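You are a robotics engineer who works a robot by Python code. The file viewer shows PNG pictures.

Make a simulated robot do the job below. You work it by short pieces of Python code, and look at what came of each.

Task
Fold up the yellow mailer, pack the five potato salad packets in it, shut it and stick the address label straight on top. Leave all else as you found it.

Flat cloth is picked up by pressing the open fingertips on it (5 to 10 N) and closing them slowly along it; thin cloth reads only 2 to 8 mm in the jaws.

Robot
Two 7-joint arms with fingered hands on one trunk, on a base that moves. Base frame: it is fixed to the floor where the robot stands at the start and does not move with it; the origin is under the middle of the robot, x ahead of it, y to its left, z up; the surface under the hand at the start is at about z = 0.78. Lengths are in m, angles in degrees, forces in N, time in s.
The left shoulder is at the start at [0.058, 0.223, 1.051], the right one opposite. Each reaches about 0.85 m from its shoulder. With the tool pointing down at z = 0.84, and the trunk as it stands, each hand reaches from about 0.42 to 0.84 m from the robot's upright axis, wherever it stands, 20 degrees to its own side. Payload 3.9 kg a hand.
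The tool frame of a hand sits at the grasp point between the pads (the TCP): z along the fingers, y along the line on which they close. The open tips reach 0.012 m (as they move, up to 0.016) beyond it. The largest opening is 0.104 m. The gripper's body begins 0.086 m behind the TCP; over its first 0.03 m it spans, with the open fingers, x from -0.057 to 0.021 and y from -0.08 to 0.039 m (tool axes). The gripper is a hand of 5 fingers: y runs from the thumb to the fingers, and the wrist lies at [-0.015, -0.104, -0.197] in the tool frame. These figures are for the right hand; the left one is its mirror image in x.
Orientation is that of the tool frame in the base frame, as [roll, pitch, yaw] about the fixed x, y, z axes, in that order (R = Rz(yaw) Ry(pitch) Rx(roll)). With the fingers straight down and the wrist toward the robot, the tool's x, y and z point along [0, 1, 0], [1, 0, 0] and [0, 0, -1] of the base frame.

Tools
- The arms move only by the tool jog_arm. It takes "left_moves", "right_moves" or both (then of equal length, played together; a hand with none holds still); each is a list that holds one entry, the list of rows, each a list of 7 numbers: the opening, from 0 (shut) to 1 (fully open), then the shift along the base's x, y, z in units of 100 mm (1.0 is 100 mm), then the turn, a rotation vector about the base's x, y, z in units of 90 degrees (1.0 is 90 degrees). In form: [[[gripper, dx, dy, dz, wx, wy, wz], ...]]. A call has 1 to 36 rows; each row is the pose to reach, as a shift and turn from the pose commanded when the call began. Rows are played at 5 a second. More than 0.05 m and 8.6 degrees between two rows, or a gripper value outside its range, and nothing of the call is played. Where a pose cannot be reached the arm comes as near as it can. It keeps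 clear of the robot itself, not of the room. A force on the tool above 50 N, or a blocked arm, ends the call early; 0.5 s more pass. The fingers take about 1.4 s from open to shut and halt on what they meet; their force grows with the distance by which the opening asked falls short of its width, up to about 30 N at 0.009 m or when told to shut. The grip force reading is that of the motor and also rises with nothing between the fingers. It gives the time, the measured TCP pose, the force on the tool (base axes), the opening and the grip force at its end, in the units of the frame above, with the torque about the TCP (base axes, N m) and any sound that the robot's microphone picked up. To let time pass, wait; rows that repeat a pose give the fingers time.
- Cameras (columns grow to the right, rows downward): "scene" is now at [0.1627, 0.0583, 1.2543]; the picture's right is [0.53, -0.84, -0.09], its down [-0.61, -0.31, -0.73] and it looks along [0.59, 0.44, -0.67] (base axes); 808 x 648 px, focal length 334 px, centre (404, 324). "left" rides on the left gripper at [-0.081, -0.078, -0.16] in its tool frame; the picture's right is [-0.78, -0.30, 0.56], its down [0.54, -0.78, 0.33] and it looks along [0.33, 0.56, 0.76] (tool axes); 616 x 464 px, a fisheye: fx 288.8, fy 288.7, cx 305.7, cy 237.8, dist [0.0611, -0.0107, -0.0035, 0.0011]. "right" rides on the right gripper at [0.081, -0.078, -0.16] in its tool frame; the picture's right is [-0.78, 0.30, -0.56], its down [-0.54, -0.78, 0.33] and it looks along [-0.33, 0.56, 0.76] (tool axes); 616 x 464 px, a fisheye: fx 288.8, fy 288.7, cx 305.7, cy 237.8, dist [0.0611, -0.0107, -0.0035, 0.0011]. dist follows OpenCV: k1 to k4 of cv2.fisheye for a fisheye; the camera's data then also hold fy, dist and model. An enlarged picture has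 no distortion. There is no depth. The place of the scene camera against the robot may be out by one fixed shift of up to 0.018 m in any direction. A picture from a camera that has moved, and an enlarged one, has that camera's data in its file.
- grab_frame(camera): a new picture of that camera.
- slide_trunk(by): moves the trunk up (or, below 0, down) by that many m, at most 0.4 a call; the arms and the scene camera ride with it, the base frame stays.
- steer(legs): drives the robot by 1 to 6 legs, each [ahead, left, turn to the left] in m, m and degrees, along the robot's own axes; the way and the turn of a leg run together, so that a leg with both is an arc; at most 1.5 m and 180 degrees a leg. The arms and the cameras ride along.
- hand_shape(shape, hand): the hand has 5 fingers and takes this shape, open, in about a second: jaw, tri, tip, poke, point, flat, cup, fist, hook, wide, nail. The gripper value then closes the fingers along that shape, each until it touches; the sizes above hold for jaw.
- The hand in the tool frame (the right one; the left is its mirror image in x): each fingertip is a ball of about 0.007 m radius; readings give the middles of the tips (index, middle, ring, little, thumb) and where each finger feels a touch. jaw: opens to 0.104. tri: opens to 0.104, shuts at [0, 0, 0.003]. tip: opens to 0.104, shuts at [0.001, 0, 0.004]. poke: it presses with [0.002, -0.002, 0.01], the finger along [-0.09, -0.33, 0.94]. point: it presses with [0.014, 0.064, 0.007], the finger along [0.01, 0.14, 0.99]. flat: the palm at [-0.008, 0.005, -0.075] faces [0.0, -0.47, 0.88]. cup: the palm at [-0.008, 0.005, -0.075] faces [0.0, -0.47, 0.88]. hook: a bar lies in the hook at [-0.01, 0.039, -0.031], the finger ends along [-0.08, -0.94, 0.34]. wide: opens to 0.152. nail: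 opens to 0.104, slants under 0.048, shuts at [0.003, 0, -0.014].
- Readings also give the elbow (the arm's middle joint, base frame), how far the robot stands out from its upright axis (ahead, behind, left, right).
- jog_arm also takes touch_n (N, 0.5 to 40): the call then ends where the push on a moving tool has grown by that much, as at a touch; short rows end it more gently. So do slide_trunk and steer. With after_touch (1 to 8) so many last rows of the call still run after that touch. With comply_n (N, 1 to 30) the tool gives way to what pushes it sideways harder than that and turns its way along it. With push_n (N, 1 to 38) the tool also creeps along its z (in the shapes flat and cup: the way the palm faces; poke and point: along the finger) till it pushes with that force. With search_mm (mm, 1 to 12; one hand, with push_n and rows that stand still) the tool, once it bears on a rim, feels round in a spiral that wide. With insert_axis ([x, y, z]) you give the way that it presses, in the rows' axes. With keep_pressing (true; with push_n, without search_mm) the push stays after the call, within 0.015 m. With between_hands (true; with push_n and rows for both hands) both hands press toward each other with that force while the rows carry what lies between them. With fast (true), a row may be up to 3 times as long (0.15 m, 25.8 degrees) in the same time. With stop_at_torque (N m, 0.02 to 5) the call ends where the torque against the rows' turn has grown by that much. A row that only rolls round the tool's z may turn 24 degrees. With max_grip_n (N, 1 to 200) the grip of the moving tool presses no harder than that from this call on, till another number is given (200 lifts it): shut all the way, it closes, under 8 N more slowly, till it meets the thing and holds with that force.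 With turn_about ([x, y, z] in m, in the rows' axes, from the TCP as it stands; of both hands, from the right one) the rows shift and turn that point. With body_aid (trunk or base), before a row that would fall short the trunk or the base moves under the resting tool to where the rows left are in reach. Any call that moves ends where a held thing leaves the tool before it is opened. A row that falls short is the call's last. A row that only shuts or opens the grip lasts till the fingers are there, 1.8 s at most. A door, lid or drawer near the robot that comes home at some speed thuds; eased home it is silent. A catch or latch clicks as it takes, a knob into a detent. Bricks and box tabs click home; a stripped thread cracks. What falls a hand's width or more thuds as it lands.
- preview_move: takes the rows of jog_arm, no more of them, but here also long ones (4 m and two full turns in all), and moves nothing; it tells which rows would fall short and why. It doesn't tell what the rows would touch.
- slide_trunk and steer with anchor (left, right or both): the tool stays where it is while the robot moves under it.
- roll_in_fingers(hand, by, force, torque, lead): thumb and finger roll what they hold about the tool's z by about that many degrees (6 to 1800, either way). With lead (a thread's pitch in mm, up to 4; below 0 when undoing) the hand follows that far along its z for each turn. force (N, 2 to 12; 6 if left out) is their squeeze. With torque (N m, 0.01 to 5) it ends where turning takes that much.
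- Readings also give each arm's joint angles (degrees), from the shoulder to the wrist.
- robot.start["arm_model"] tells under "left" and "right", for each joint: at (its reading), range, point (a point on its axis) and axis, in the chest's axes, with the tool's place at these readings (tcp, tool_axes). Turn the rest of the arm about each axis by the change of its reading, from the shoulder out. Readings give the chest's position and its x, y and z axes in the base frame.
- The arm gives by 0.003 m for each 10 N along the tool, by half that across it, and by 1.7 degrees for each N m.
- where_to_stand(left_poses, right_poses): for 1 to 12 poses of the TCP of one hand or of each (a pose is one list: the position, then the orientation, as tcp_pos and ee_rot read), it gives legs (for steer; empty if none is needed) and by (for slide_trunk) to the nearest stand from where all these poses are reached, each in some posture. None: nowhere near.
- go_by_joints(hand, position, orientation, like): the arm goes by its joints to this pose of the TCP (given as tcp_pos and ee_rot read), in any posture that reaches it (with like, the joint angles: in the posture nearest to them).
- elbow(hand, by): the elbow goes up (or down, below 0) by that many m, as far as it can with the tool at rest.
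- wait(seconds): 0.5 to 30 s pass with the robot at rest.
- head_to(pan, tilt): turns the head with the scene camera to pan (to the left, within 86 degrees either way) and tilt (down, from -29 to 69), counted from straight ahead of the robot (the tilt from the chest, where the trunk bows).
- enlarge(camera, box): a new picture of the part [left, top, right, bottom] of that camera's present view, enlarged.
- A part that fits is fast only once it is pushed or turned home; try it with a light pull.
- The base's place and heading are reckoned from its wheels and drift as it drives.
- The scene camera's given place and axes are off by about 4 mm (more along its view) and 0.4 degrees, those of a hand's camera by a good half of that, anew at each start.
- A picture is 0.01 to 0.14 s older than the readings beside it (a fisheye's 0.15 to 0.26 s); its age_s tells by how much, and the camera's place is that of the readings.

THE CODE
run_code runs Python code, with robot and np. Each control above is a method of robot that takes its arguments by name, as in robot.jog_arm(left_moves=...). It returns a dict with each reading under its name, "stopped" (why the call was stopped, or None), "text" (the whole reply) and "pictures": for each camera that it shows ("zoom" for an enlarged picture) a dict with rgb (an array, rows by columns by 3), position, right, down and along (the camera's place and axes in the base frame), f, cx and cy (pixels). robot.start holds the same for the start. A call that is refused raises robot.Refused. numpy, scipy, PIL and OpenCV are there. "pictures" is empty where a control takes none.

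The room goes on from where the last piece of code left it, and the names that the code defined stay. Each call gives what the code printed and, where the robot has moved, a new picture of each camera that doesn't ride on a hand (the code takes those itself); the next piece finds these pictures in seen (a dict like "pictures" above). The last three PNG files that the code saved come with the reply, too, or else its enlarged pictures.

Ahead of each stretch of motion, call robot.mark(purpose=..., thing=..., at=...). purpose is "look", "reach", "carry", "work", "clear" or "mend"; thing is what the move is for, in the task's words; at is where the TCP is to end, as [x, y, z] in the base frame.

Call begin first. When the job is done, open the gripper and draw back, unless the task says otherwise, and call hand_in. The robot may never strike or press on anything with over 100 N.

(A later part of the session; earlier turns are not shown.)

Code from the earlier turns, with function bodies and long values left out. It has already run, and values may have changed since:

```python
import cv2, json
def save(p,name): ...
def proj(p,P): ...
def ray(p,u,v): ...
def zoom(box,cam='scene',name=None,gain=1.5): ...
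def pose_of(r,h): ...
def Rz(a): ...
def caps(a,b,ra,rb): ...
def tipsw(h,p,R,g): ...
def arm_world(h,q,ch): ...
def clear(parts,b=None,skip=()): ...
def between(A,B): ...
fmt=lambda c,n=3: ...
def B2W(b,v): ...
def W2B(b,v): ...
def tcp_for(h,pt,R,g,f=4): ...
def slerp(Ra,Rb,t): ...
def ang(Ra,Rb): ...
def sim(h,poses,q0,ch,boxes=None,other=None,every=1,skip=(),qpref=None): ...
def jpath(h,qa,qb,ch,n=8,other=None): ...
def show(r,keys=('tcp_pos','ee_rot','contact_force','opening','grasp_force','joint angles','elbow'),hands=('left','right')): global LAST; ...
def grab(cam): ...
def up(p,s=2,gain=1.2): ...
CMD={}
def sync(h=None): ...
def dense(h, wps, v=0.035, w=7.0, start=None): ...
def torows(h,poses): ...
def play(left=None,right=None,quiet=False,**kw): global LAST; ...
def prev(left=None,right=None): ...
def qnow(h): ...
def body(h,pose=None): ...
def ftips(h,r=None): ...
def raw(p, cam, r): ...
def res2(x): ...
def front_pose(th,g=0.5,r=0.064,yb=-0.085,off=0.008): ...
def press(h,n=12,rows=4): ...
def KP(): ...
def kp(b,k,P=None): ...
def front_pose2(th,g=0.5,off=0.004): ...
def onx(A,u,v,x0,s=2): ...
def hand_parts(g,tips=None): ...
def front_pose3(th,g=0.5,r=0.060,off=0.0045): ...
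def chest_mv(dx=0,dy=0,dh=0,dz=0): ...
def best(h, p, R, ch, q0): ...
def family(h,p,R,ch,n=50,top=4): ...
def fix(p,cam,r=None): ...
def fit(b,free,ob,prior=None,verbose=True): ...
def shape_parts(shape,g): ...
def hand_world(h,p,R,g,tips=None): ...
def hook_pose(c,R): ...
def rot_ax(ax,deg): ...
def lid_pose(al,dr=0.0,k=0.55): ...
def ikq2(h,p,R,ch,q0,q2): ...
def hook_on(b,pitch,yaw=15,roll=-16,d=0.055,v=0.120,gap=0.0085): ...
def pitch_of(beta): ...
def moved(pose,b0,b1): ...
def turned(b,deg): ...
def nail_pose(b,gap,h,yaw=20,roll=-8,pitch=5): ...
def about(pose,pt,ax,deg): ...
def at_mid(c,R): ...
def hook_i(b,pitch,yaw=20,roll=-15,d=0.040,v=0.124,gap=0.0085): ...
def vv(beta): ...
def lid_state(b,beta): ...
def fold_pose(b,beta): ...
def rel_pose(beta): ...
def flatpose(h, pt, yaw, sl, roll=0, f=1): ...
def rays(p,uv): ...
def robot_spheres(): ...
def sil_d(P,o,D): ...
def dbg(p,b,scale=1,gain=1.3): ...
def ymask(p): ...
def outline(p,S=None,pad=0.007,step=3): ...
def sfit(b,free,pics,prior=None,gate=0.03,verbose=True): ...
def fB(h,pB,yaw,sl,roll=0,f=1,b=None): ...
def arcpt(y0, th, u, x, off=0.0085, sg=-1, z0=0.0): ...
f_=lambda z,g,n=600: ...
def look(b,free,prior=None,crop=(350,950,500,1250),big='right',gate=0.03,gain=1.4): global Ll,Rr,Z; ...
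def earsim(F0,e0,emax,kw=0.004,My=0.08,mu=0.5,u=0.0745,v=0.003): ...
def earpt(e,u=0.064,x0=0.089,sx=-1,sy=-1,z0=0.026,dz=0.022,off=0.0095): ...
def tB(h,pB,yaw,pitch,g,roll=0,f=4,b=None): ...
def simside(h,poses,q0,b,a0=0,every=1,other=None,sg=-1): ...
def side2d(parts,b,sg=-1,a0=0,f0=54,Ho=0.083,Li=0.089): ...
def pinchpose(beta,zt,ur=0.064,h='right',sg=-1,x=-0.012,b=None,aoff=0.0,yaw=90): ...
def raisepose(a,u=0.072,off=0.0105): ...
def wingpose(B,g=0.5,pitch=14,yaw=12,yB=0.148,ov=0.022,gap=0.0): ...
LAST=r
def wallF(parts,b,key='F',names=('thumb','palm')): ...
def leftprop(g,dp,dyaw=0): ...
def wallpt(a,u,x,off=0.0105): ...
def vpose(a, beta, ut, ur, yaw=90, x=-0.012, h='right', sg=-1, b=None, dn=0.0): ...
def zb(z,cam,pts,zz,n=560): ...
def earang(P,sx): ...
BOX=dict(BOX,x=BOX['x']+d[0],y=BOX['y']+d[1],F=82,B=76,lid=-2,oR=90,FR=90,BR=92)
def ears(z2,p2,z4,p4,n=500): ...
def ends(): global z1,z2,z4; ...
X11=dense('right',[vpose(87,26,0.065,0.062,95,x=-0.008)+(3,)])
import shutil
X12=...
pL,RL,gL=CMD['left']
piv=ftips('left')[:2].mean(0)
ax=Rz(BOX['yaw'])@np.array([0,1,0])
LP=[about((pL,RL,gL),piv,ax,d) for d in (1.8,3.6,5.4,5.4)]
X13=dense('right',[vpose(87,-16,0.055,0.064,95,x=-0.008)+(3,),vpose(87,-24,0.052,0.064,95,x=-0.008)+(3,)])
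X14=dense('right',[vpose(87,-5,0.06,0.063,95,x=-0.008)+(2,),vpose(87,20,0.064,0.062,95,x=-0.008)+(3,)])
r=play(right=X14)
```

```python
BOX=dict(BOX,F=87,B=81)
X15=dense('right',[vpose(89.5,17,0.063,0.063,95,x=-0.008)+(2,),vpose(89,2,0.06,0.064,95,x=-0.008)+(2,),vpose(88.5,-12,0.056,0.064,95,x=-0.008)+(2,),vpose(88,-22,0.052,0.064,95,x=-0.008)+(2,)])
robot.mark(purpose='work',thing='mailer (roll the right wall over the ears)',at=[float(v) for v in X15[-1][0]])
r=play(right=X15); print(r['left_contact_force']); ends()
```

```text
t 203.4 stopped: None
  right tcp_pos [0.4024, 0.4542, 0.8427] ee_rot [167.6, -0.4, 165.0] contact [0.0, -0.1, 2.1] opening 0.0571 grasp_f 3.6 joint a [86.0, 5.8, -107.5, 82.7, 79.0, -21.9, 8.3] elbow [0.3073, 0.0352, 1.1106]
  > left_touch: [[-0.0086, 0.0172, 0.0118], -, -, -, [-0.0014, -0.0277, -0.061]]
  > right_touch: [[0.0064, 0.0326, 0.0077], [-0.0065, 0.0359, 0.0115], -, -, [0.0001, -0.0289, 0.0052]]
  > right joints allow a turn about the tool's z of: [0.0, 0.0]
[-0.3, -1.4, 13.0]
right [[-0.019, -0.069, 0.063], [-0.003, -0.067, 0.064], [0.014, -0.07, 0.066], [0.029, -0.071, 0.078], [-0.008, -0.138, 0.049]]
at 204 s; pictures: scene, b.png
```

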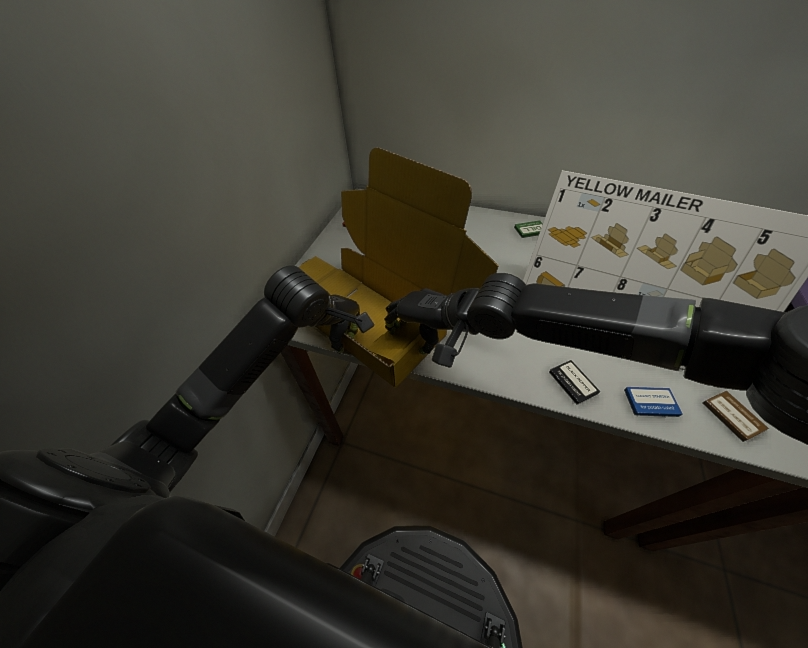

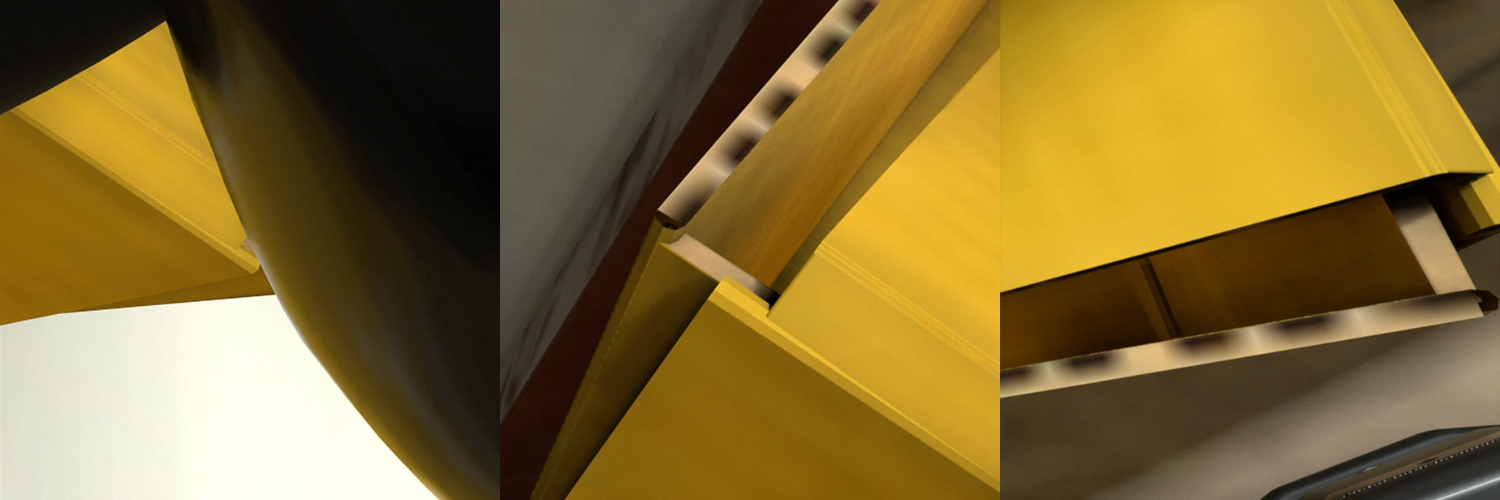

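```python
X16=dense('right',[vpose(89,-34,0.046,0.063,94,x=-0.008)+(2,),vpose(89,-48,0.039,0.061,93,x=-0.008)+(2,),vpose(90,-62,0.032,0.059,92,x=-0.008)+(2,),vpose(90,-74,0.028,0.057,91,x=-0.008)+(2,)])
print([round(p[2],2) for p in X16])
robot.mark(purpose='work',thing='mailer (fold the right inner wall down)',at=[float(v) for v in X16[-1][0]])
r=play(right=X16); print(r['left_contact_force']); print([l for l in r['text'].split('\n') if 'sound' in l or 'heard' in l or 'click' in l])
b=look(dict(BOX,oR=90,sR=75,iR=88),None,crop=(300,900,450,1200),big='left')
```

```text
[0.56, 0.53, 0.49, 0.44, 0.39, 0.34, 0.29, 0.24]
  [right off target by 18.4 mm 2.4 deg -> resync]
t 205.7 stopped: None
  right tcp_pos [0.4013, 0.4504, 0.832] ee_rot [173.2, 0.1, 161.5] contact [-0.4, 7.0, 31.1] opening 0.0554 grasp_f 4.5 joint a [87.1, 3.2, -109.1, 81.6, 74.7, -27.1, 16.6] elbow [0.307, 0.0497, 1.1183]
  > left_touch: [[-0.0091, 0.019, 0.0109], -, -, -, [-0.0009, -0.0253, -0.064]]
  > right_touch: [[0.0071, 0.0348, 0.0057], [-0.0101, 0.0406, 0.0109], [-0.0286, 0.0341, 0.0048], -, [0.0001, -0.0225, 0.0034]]
  > right joints allow a turn about the tool's z of: [0.0, 0.0]
[2.0, -2.4, 11.6]
[]
left [[-0.059, 0.016, 0.008], [-0.062, 0.033, 0.009], [-0.072, 0.048, 0.013], [-0.072, 0.062, 0.026], [-0.096, 0.01, 0.013]]
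right [[-0.017, -0.071, 0.051], [0.0, -0.069, 0.05], [0.015, -0.074, 0.053], [0.032, -0.077, 0.065], [-0.009, -0.138, 0.043]]
at 206 s; pictures: scene, a.png, b.png
```

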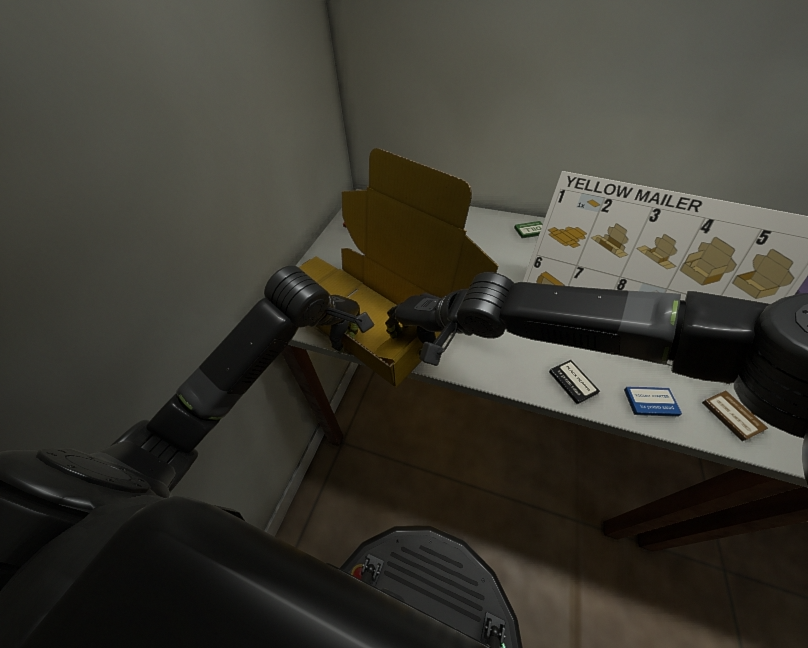

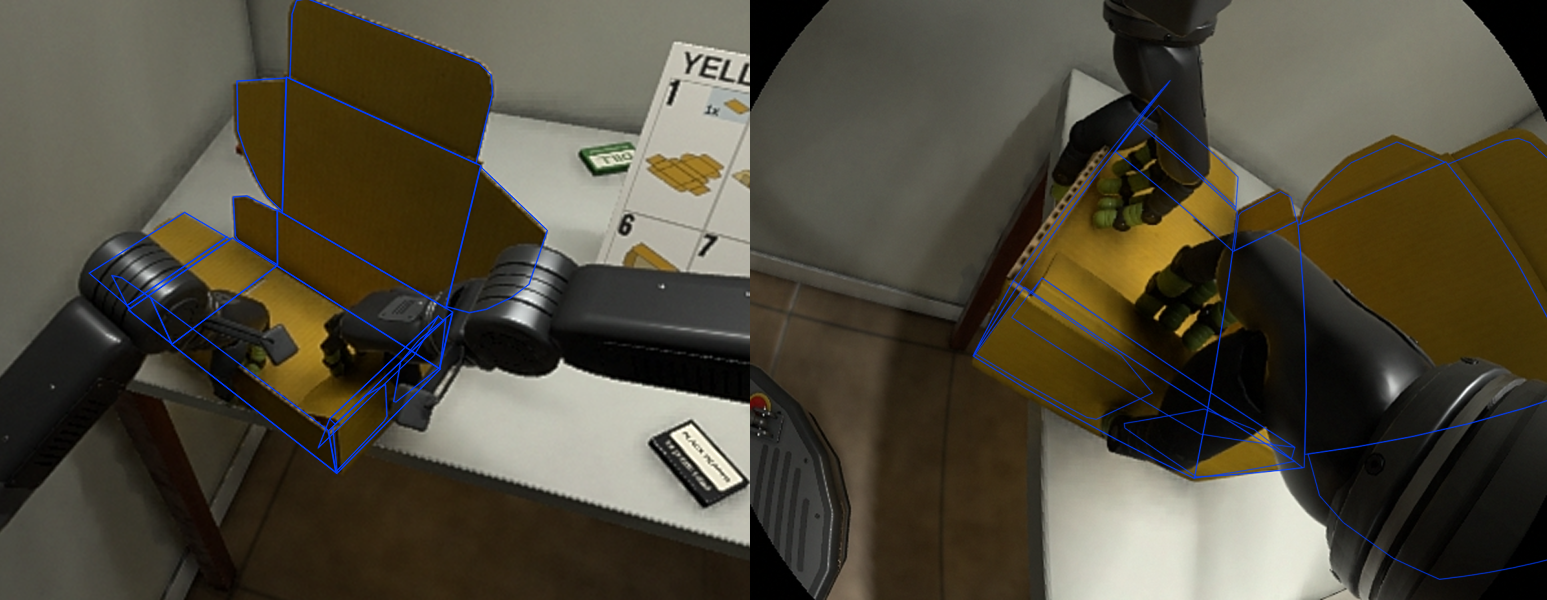

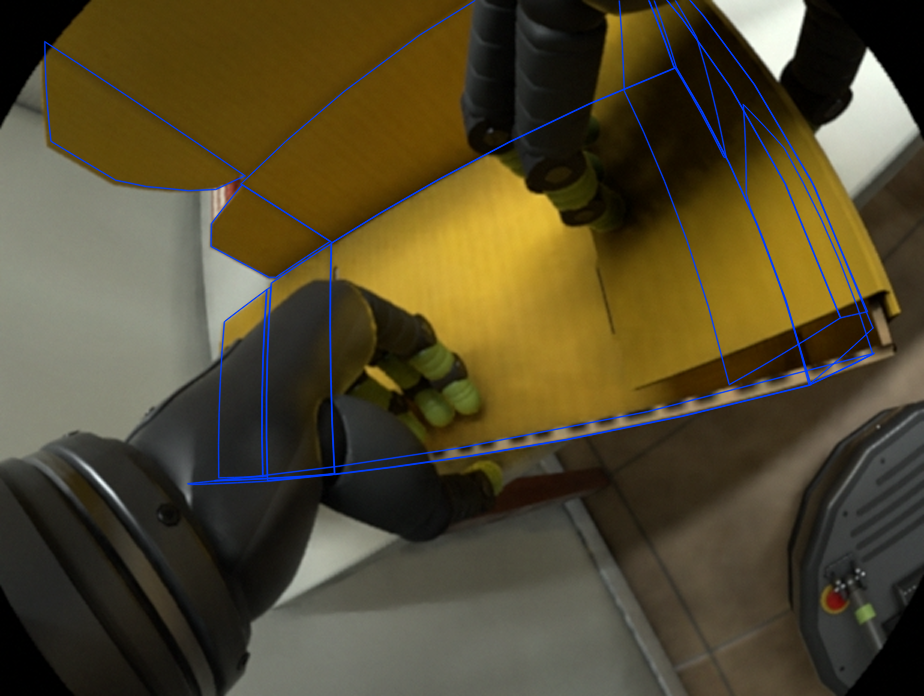

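```python
z1=zoom([555,165,615,245],'left'); z4=zoom([185,185,245,245],'right'); z3=zoom([425,285,475,335],'scene'); z5=zoom([380,320,450,390],'right'); z6=zoom([375,345,410,380],'scene'); z7=zoom([400,0,520,120],'left')
save(np.vstack([np.hstack([f_(z1,2,500),f_(z4,2,500),f_(z6,2,500)]),np.hstack([f_(z3,2.5,500),f_(z5,2,500),f_(z7,2.5,500)])]),'a.png')
```

```text
at 206 s; pictures: a.png
```

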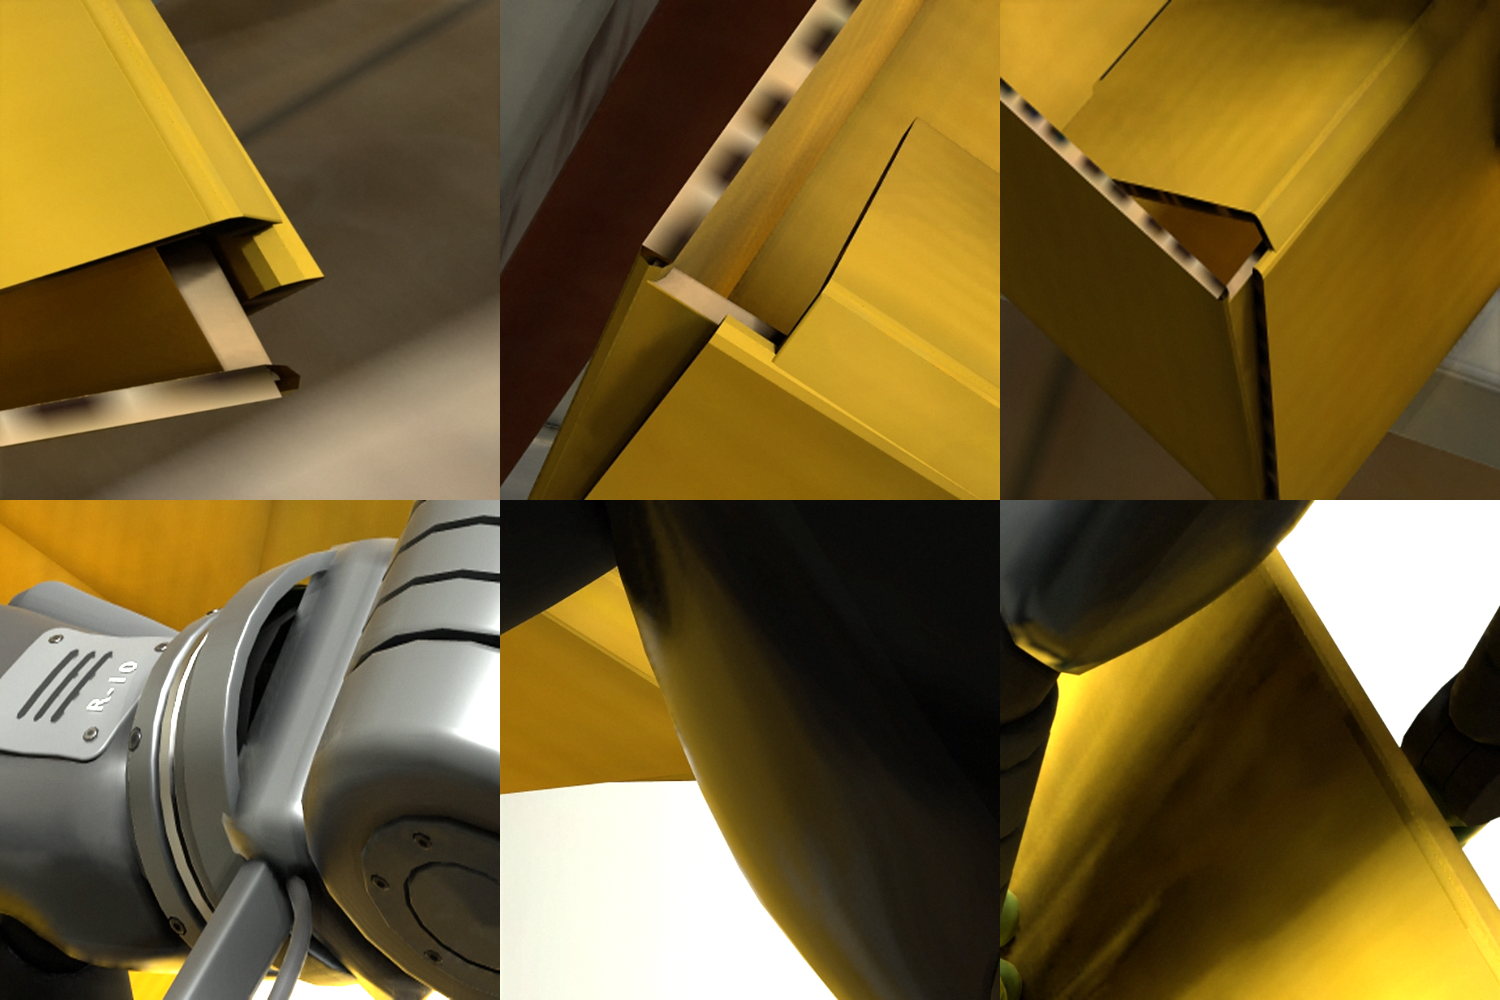

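```python
print('\n'.join(l for l in LAST['text'].split('\n') if l.startswith('right')))
F_=Rz(-BOX['yaw'])@np.array(LAST['right_contact_force']); M_=Rz(-BOX['yaw'])@np.array(LAST['right_moment']); pT=W2B(BOX,pose_of(LAST,'right')[0])
print('F',np.round(F_,1),'M',np.round(M_,2),'tcp',np.round(pT,4),'line of action through',np.round(pT+np.cross(F_,M_)/(F_@F_),4))
# profile of spine and inner panel from the scene zoom, on the plane of their front edge
zf=fix(z6,'scene'); H_,W_=z6['rgb'].shape[:2]
def onx(zf,u,v,xB,n=500):
    H_,W_=zf['rgb'].shape[:2]; d=Rz(-BOX['yaw'])@ray(zf,u*W_/n,v*H_/n); o=W2B(BOX,zf['position']); return o+d*(xB-o[0])/d[0]
for nm,(u,v),xB in (('spine root top',(274,250),-0.079),('apex top',(259,213),-0.079),('roof edge',(125,180),-0.0775),('wall top',(260,270),-0.083),('ear root',(230,292),-0.087)):
    print(nm,np.round(onx(zf,u,v,xB),4))
```

```text
right_tcp_pos: [0.4013, 0.4504, 0.832]
right_ee_rot: [173.2, 0.1, 161.5]
right_contact_force: [-0.4, 7.0, 31.1]
right_moment: [1.01, -0.49, 0.17]
right_opening: 0.0554
right_grasp_force: 4.5
right_shape: jaw
right_fingertips: [[0.006, 0.0382, 0.0028], [-0.0111, 0.04, 0.0035], [-0.0264, 0.0353, 0.0], [-0.0425, 0.0333, -0.0118], [-0.0008, -0.0294, 0.0021]]
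right_touch: [[0.0071, 0.0348, 0.0057], [-0.0101, 0.0406, 0.0109], [-0.0286, 0.0341, 0.0048], -, [0.0001, -0.0225, 0.0034]]
right_joint angles: [87.1, 3.2, -109.1, 81.6, 74.7, -27.1, 16.6]
right_elbow: [0.307, 0.0497, 1.1183]
right joints allow a turn about the tool's z of: [0.0, 0.0]
F [-2.7  6.5 31.1] M [ 1.12 -0.12  0.17] tcp [-0.0101 -0.1092  0.049 ] line of action through [-0.0054 -0.0746  0.0422]
spine root top [-0.079  -0.1326  0.0853]
apex top [-0.079  -0.1295  0.0916]
roof edge [-0.0775 -0.0926  0.0625]
wall top [-0.083  -0.1329  0.0852]
ear root [-0.087  -0.1291  0.0804]
at 206 s; pictures: none, as the robot has not moved
```

```python
CMD['right']=X16[-1]
TH=np.array([-0.008,-0.138,0.056]); gR=0.58
X17=dense('right',[tB('right',(-0.008,-0.1385,0.045),92,8,0.5)+(2,),tB('right',TH,94,26,gR)+(2,),tB('right',TH,94,38,gR)+(2,)])
robot.mark(purpose='mend',thing='mailer (let the back right ear spring back)',at=[float(v) for v in X17[-1][0]])
r=play(right=X17); print(r['left_contact_force']); ends()
```

```text
Traceback (most recent call last):
  File "code134", line 6, in <module>
    r=play(right=X17); print(r['left_contact_force']); ends()
  File "code23", line 24, in play
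    r=robot.jog_arm(**{h+'_moves':torows(h,x[a:a+per]) for h,x in P.items()},**kw); LOG.append(r['text'])
Refused: row 3 steps farther than a row can; nothing moved
at 206 s; pictures: scene
```

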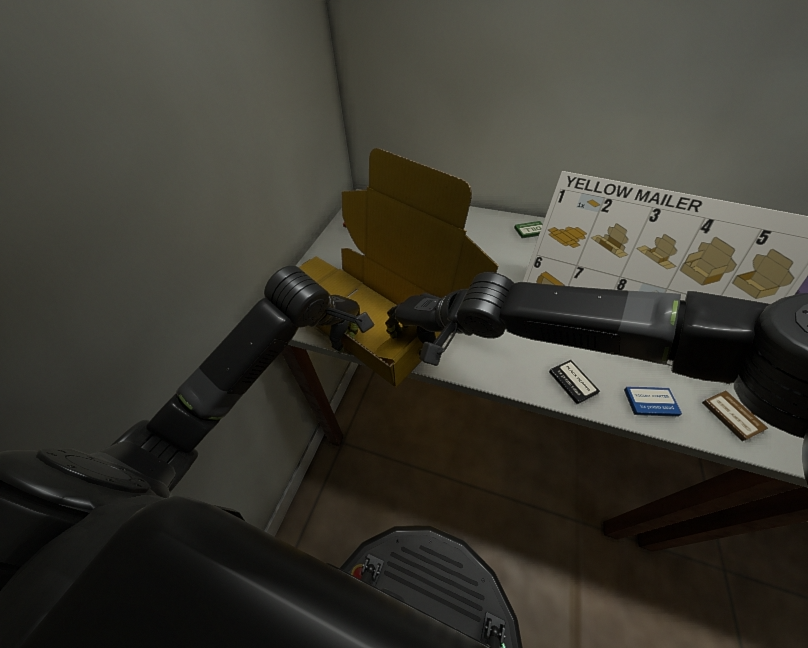

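```python
X17=dense('right',[tB('right',(-0.008,-0.1385,0.046),92,10,gR)+(2,),tB('right',TH,94,24,gR)+(2,),tB('right',TH,94,36,gR)+(2,)])
r=play(right=X17); print(r['left_contact_force']); ends()
```

```text
t 207.3 stopped: None
  right tcp_pos [0.401, 0.4478, 0.8602] ee_rot [145.0, -0.4, 164.3] contact [-1.8, -3.8, -0.9] opening 0.0565 grasp_f 0.0 joint a [70.6, 17.0, -96.5, 89.9, 50.5, -5.9, 18.5] elbow [0.2727, -0.0269, 1.0332]
  > left_touch: [[-0.0095, 0.0171, 0.0097], -, -, -, [-0.001, -0.0268, -0.0628]]
  > right_touch: [-, -, -, -, [-0.0007, -0.029, 0.0061]]
  > right joints allow a turn about the tool's z of: [70.0, -120.0]
[1.3, -0.4, 11.8]
right [[-0.019, -0.079, 0.098], [-0.001, -0.078, 0.097], [0.016, -0.079, 0.099], [0.031, -0.086, 0.107], [-0.008, -0.139, 0.055]]
at 207 s; pictures: scene, b.png
```

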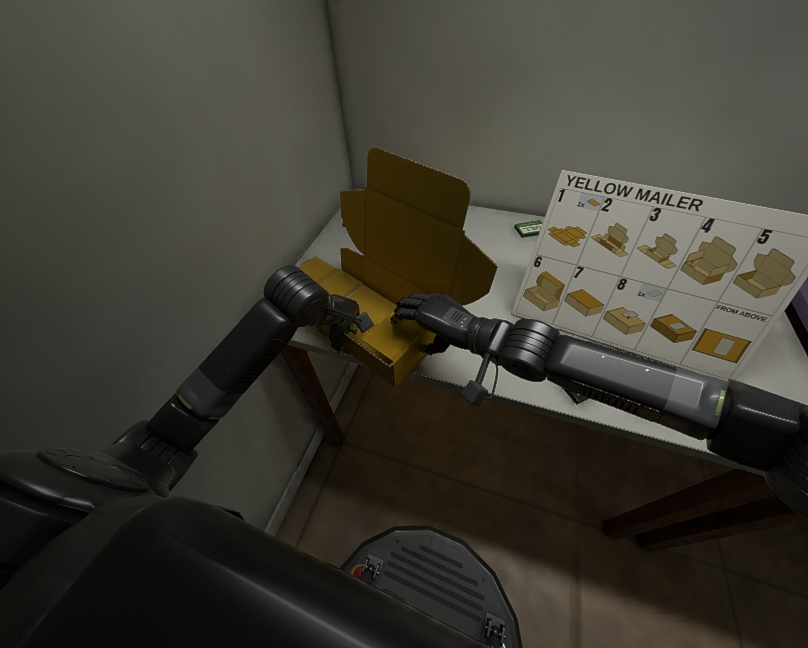

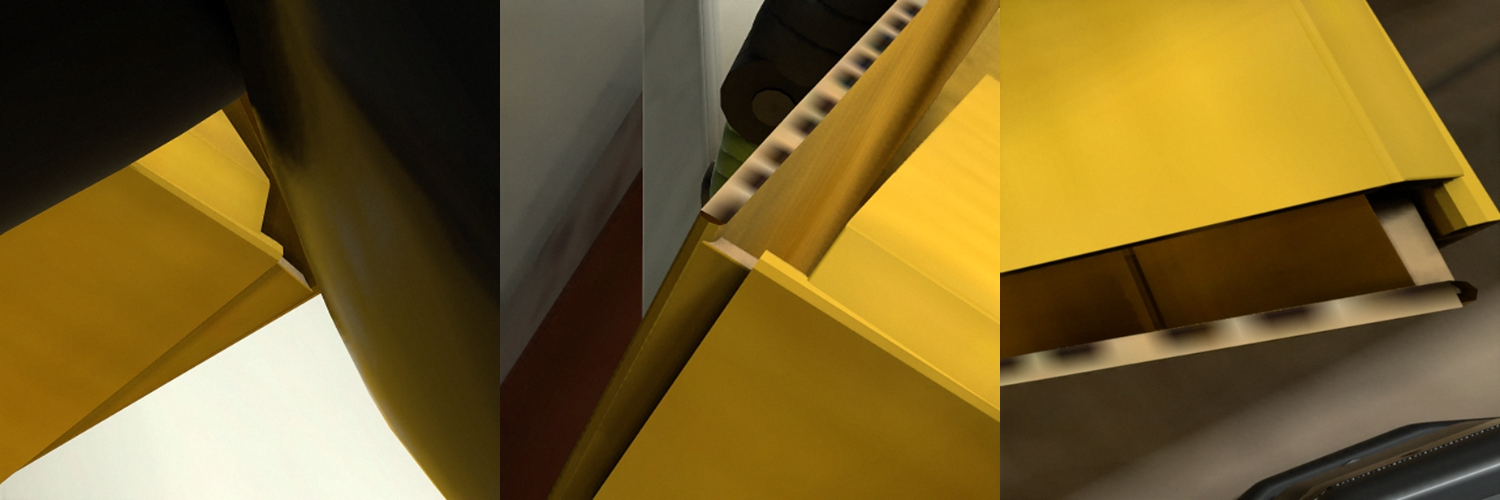

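```python
TH=np.array([-0.008,-0.1393,0.056])
X18=dense('right',[tB('right',TH,94,33,gR)+(1,),tB('right',TH,94,20,gR)+(2,),tB('right',TH,94,8,gR)+(2,),tB('right',TH+[0,0,-0.002],94,-2,gR)+(3,)])
robot.mark(purpose='work',thing='mailer (fold the right inner wall down)',at=[float(v) for v in X18[-1][0]])
r=play(right=X18,touch_n=14); print(r['left_contact_force']); ends()
```

```text
t 209.5 stopped: None
  right tcp_pos [0.4042, 0.456, 0.8375] ee_rot [-177.3, -0.2, 163.9] contact [-2.3, -6.1, 7.1] opening 0.0563 grasp_f 0.1 joint a [89.1, -3.1, -107.7, 73.1, 89.7, -37.9, 3.5] elbow [0.3041, 0.0857, 1.1317]
  > left_touch: [[-0.0089, 0.0183, 0.0105], -, -, -, [-0.0034, -0.0276, -0.0628]]
  > right_touch: [-, [-0.0054, 0.0361, 0.0119], -, -, [-0.0001, -0.0276, 0.0017]]
  > right joints allow a turn about the tool's z of: [90.0, -50.0]
[0.7, -0.6, 11.6]
right [[-0.019, -0.065, 0.05], [-0.001, -0.065, 0.049], [0.016, -0.063, 0.053], [0.031, -0.064, 0.064], [-0.007, -0.136, 0.054]]
at 209 s; pictures: scene, b.png
```

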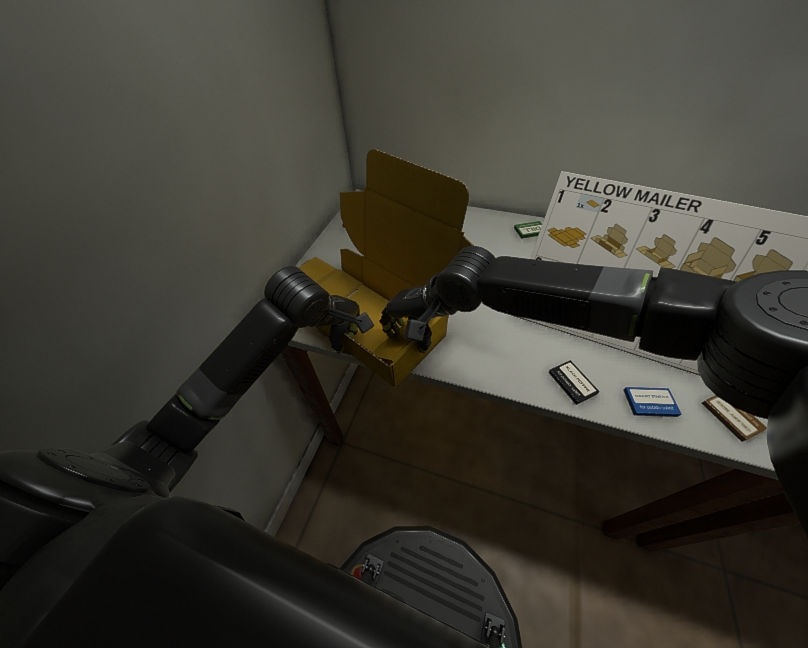

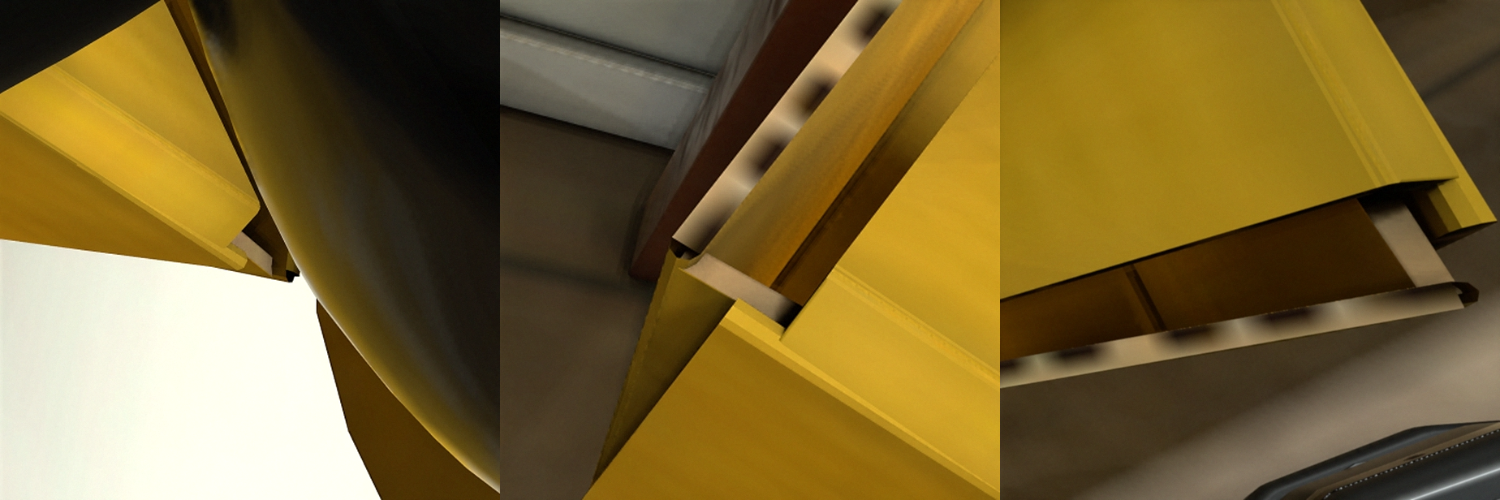

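```python
Rr=grab('right'); u,v=proj(Rr,B2W(BOX,(0.083,-0.124,0.083))[None])[0]
z2=zoom([u-17,v-17,u+17,v+17],'right'); z6=zoom([378,345,410,377],'scene')
def g_(z,n=700,gam=0.6): return (255*(f_(z,1.3,n)/255.)**gam).astype(np.uint8)
save(np.hstack([g_(z2),g_(z6)]),'a.png'); print(z2['f'],z2['rgb'].shape,z6['f'],z6['rgb'].shape)
```

```text
2297.9 (616, 616, 3) 5348.8 (648, 808, 3)
at 209 s; pictures: a.png
```

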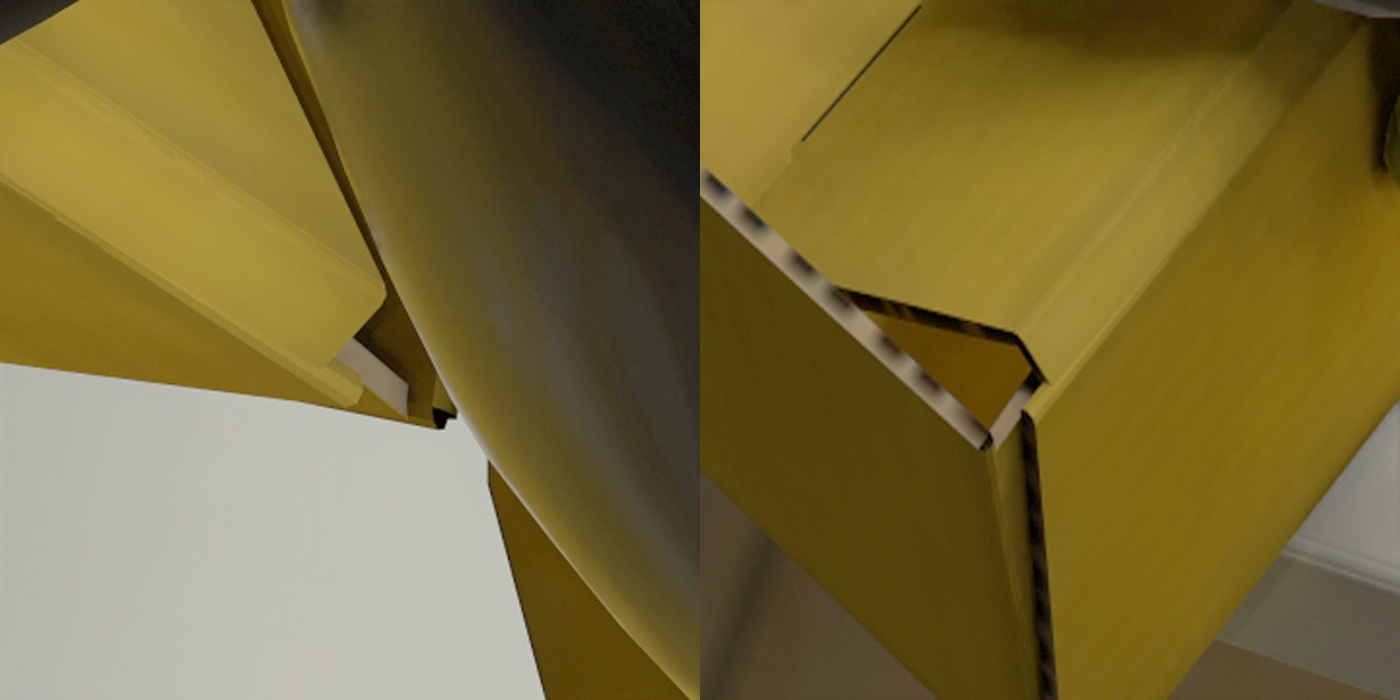

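```python
P=zb(z2,'right',[(407,416),(335,356)],[0.0795,0.080],700); print('back ear outer top edge',np.round(P,4).tolist(),'%.0f'%earang(P,-1))
P=zb(z2,'right',[(407,385),(354,338)],[0.0795,0.080],700); print('back ear inner top edge',np.round(P,4).tolist(),'%.0f'%earang(P,-1))
P=zb(z2,'right',[(356,405),(5,187)],[0.0835,0.0835],700); print('wall outer top edge',np.round(P,4).tolist(),'%.0f'%earang(P,-1))
P=zb(z2,'right',[(443,428),(300,401)],[0.0815,0.04],700); print('back wall end',np.round(P,4).tolist())
zf=fix(z6,'scene')
for nm,(u,v),xB in (('spine root top',(348,382),-0.079),('apex top',(318,335),-0.079),('roof edge',(140,288),-0.0775),('wall top out',(335,417),-0.083),('wall top in',(322,412),-0.083),('ear out',(297,450),-0.087),('ear in',(288,432),-0.087)):
    print(nm,np.round(onx(zf,u,v,xB,700),4))
print(LAST['right_moment'],LAST['right_fingertips'])
```

```text
back ear outer top edge [[0.0948, -0.1241, 0.0795], [0.0857, -0.1235, 0.08]] 93
back ear inner top edge [[0.0943, -0.1221, 0.0795], [0.0873, -0.1216, 0.08]] 94
wall outer top edge [[0.0843, -0.127, 0.0835], [0.048, -0.128, 0.0835]] 88
back wall end [[0.0962, -0.1241, 0.0815], [0.1306, -0.1134, 0.04]]
spine root top [-0.079  -0.1317  0.0853]
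apex top [-0.079  -0.1268  0.0891]
roof edge [-0.0775 -0.0914  0.0615]
wall top out [-0.083  -0.1331  0.085 ]
wall top in [-0.083  -0.1308  0.0836]
ear out [-0.087  -0.13    0.0805]
ear in [-0.087  -0.1286  0.0825]
[-0.01, -0.04, -0.03] [[0.0069, 0.039, 0.0025], [-0.011, 0.0372, 0.0034], [-0.0273, 0.038, 0.0001], [-0.0424, 0.0355, -0.0116], [-0.0004, -0.0335, 0.0021]]
at 209 s; pictures: none, as the robot has not moved
```

```python
X19=dense('right',[vpose(86.5,-46,0.049,0.067,93,x=-0.008)+(2,),vpose(86.5,-56,0.043,0.065,92,x=-0.008)+(2,),vpose(86.5,-66,0.036,0.062,91,x=-0.008)+(2,)])
print([round(p[2],2) for p in X19])
robot.mark(purpose='work',thing='mailer (fold the right inner wall down)',at=[float(v) for v in X19[-1][0]])
r=play(right=X19,touch_n=12); print(r['left_contact_force'],r['right_moment'],r['right_fingertips'])
def prof():
    Zs=grab('scene'); u,v=proj(Zs,B2W(BOX,(-0.08,-0.115,0.07))[None])[0]; z6=zoom([u-16,v-16,u+16,v+16],'scene')
    Rr=grab('right'); u,v=proj(Rr,B2W(BOX,(0.083,-0.124,0.083))[None])[0]; z2=zoom([u-30,min(v,430)-30,u+30,min(v,430)+30],'right')
    Ll=grab('left'); save(np.hstack([g_(z2,500),g_(z6,500),cv2.resize(up(Ll,1,1.5)[0:300,316:616],(500,500))]),'a.png')
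    print('right',np.round([W2B(BOX,t) for t in ftips('right')],3).tolist())
prof()
```

```text
[0.53, 0.48, 0.44, 0.4, 0.35, 0.3]
  [right off target by 15.7 mm 1.1 deg -> resync]
t 211.1 stopped: stopped in row 6 (right hand): the force on the tool changed by as much as was asked; the commanded pose now lies on the row's line, as far along as the tool got
  right tcp_pos [0.4024, 0.4544, 0.83] ee_rot [-173.3, -0.5, 161.9] contact [-2.5, -1.7, 3.7] opening 0.0524 grasp_f 7.0 joint a [85.6, -4.2, -102.7, 70.8, 84.7, -45.9, 5.3] elbow [0.3028, 0.0915, 1.1123]
  > left_touch: [[-0.009, 0.0166, 0.01], -, -, -, [-0.0003, -0.0266, -0.0638]]
  > right_touch: [[0.0053, 0.0314, 0.0071], [-0.0104, 0.0347, 0.0115], -, -, [0.0, -0.0257, 0.0014]]
  > right joints allow a turn about the tool's z of: [80.0, -50.0]
  > stopped in row 6 (right hand): the force on the tool changed by as much as was asked; the commanded pose now lies on the row's line, as far along as the tool got
[0.6, -2.0, 11.3] [0.13, -0.05, 0.04] [[0.0063, 0.0344, 0.004], [-0.0105, 0.036, 0.0035], [-0.0273, 0.0331, 0.0004], [-0.0417, 0.034, -0.0111], [0.0001, -0.0335, 0.0036]]
right [[-0.018, -0.072, 0.039], [-0.001, -0.069, 0.039], [0.016, -0.071, 0.043], [0.03, -0.069, 0.054], [-0.01, -0.139, 0.047]]
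at 211 s; pictures: scene, a.png
```

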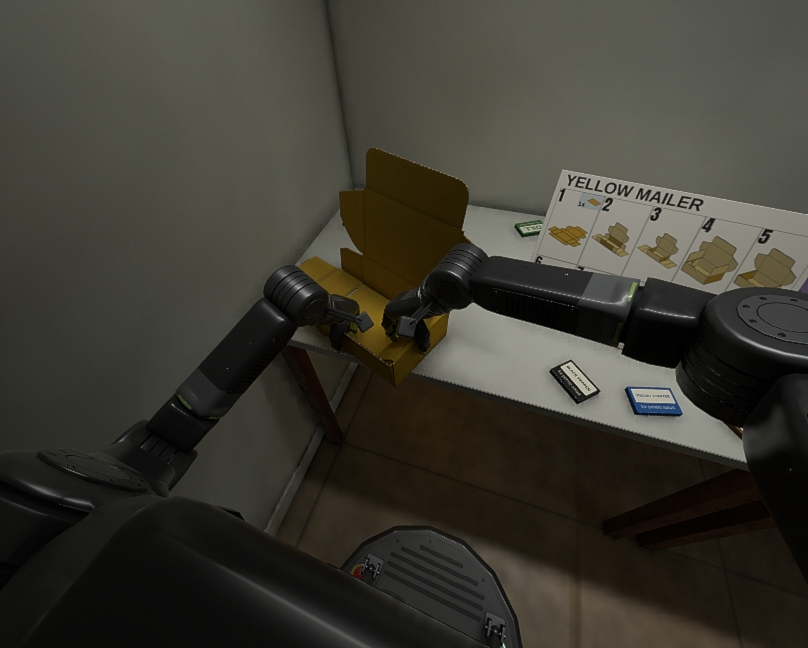

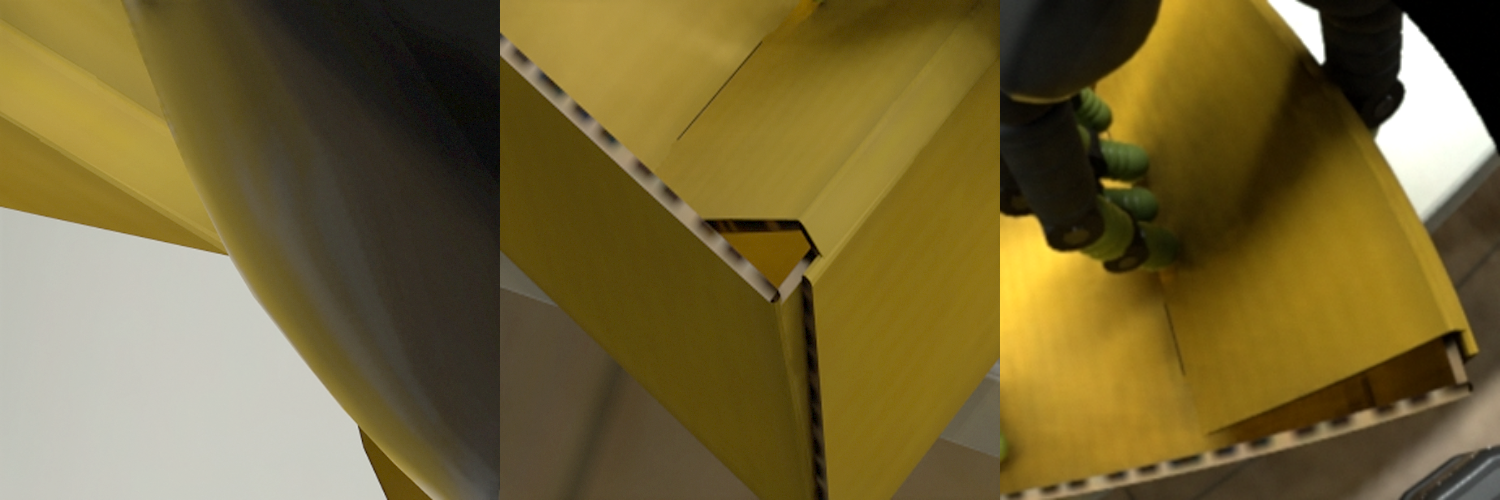

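```python
import inspect
Z=grab('scene'); Ll=grab('left'); Rr=grab('right')
save(np.hstack([up(Ll,1.5,1.4),up(Rr,1.5,1.4)]),'a.png')
ends()
u,v=proj(Z,B2W(BOX,(0,-0.03,0.05))[None])[0]
z=zoom([u-110,v-90,u+110,v+90],'scene'); save(g_(z,1000),'c.png')
show(LAST)
```

```text
right [[-0.018, -0.072, 0.039], [-0.001, -0.069, 0.039], [0.016, -0.071, 0.043], [0.03, -0.069, 0.054], [-0.01, -0.139, 0.047]]
t 211.1 stopped: stopped in row 6 (right hand): the force on the tool changed by as much as was asked; the commanded pose now lies on the row's line, as far along as the tool got
  left tcp_pos [0.3807, 0.5908, 0.7971] ee_rot [-172.2, -4.3, 89.5] contact [0.6, -2.0, 11.3] opening 0.0283 grasp_f 0.6 joint a [11.1, 37.5, -8.1, 116.0, 27.6, -87.5, 19.5] elbow [0.0385, 0.694, 0.9035]
  right tcp_pos [0.4024, 0.4544, 0.83] ee_rot [-173.3, -0.5, 161.9] contact [-2.5, -1.7, 3.7] opening 0.0524 grasp_f 7.0 joint a [85.6, -4.2, -102.7, 70.8, 84.7, -45.9, 5.3] elbow [0.3028, 0.0915, 1.1123]
  > left_touch: [[-0.009, 0.0166, 0.01], -, -, -, [-0.0003, -0.0266, -0.0638]]
  > right_touch: [[0.0053, 0.0314, 0.0071], [-0.0104, 0.0347, 0.0115], -, -, [0.0, -0.0257, 0.0014]]
  > right joints allow a turn about the tool's z of: [80.0, -50.0]
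  > stopped in row 6 (right hand): the force on the tool changed by as much as was asked; the commanded pose now lies on the row's line, as far along as the tool got
at 211 s; pictures: a.png, b.png, c.png
```

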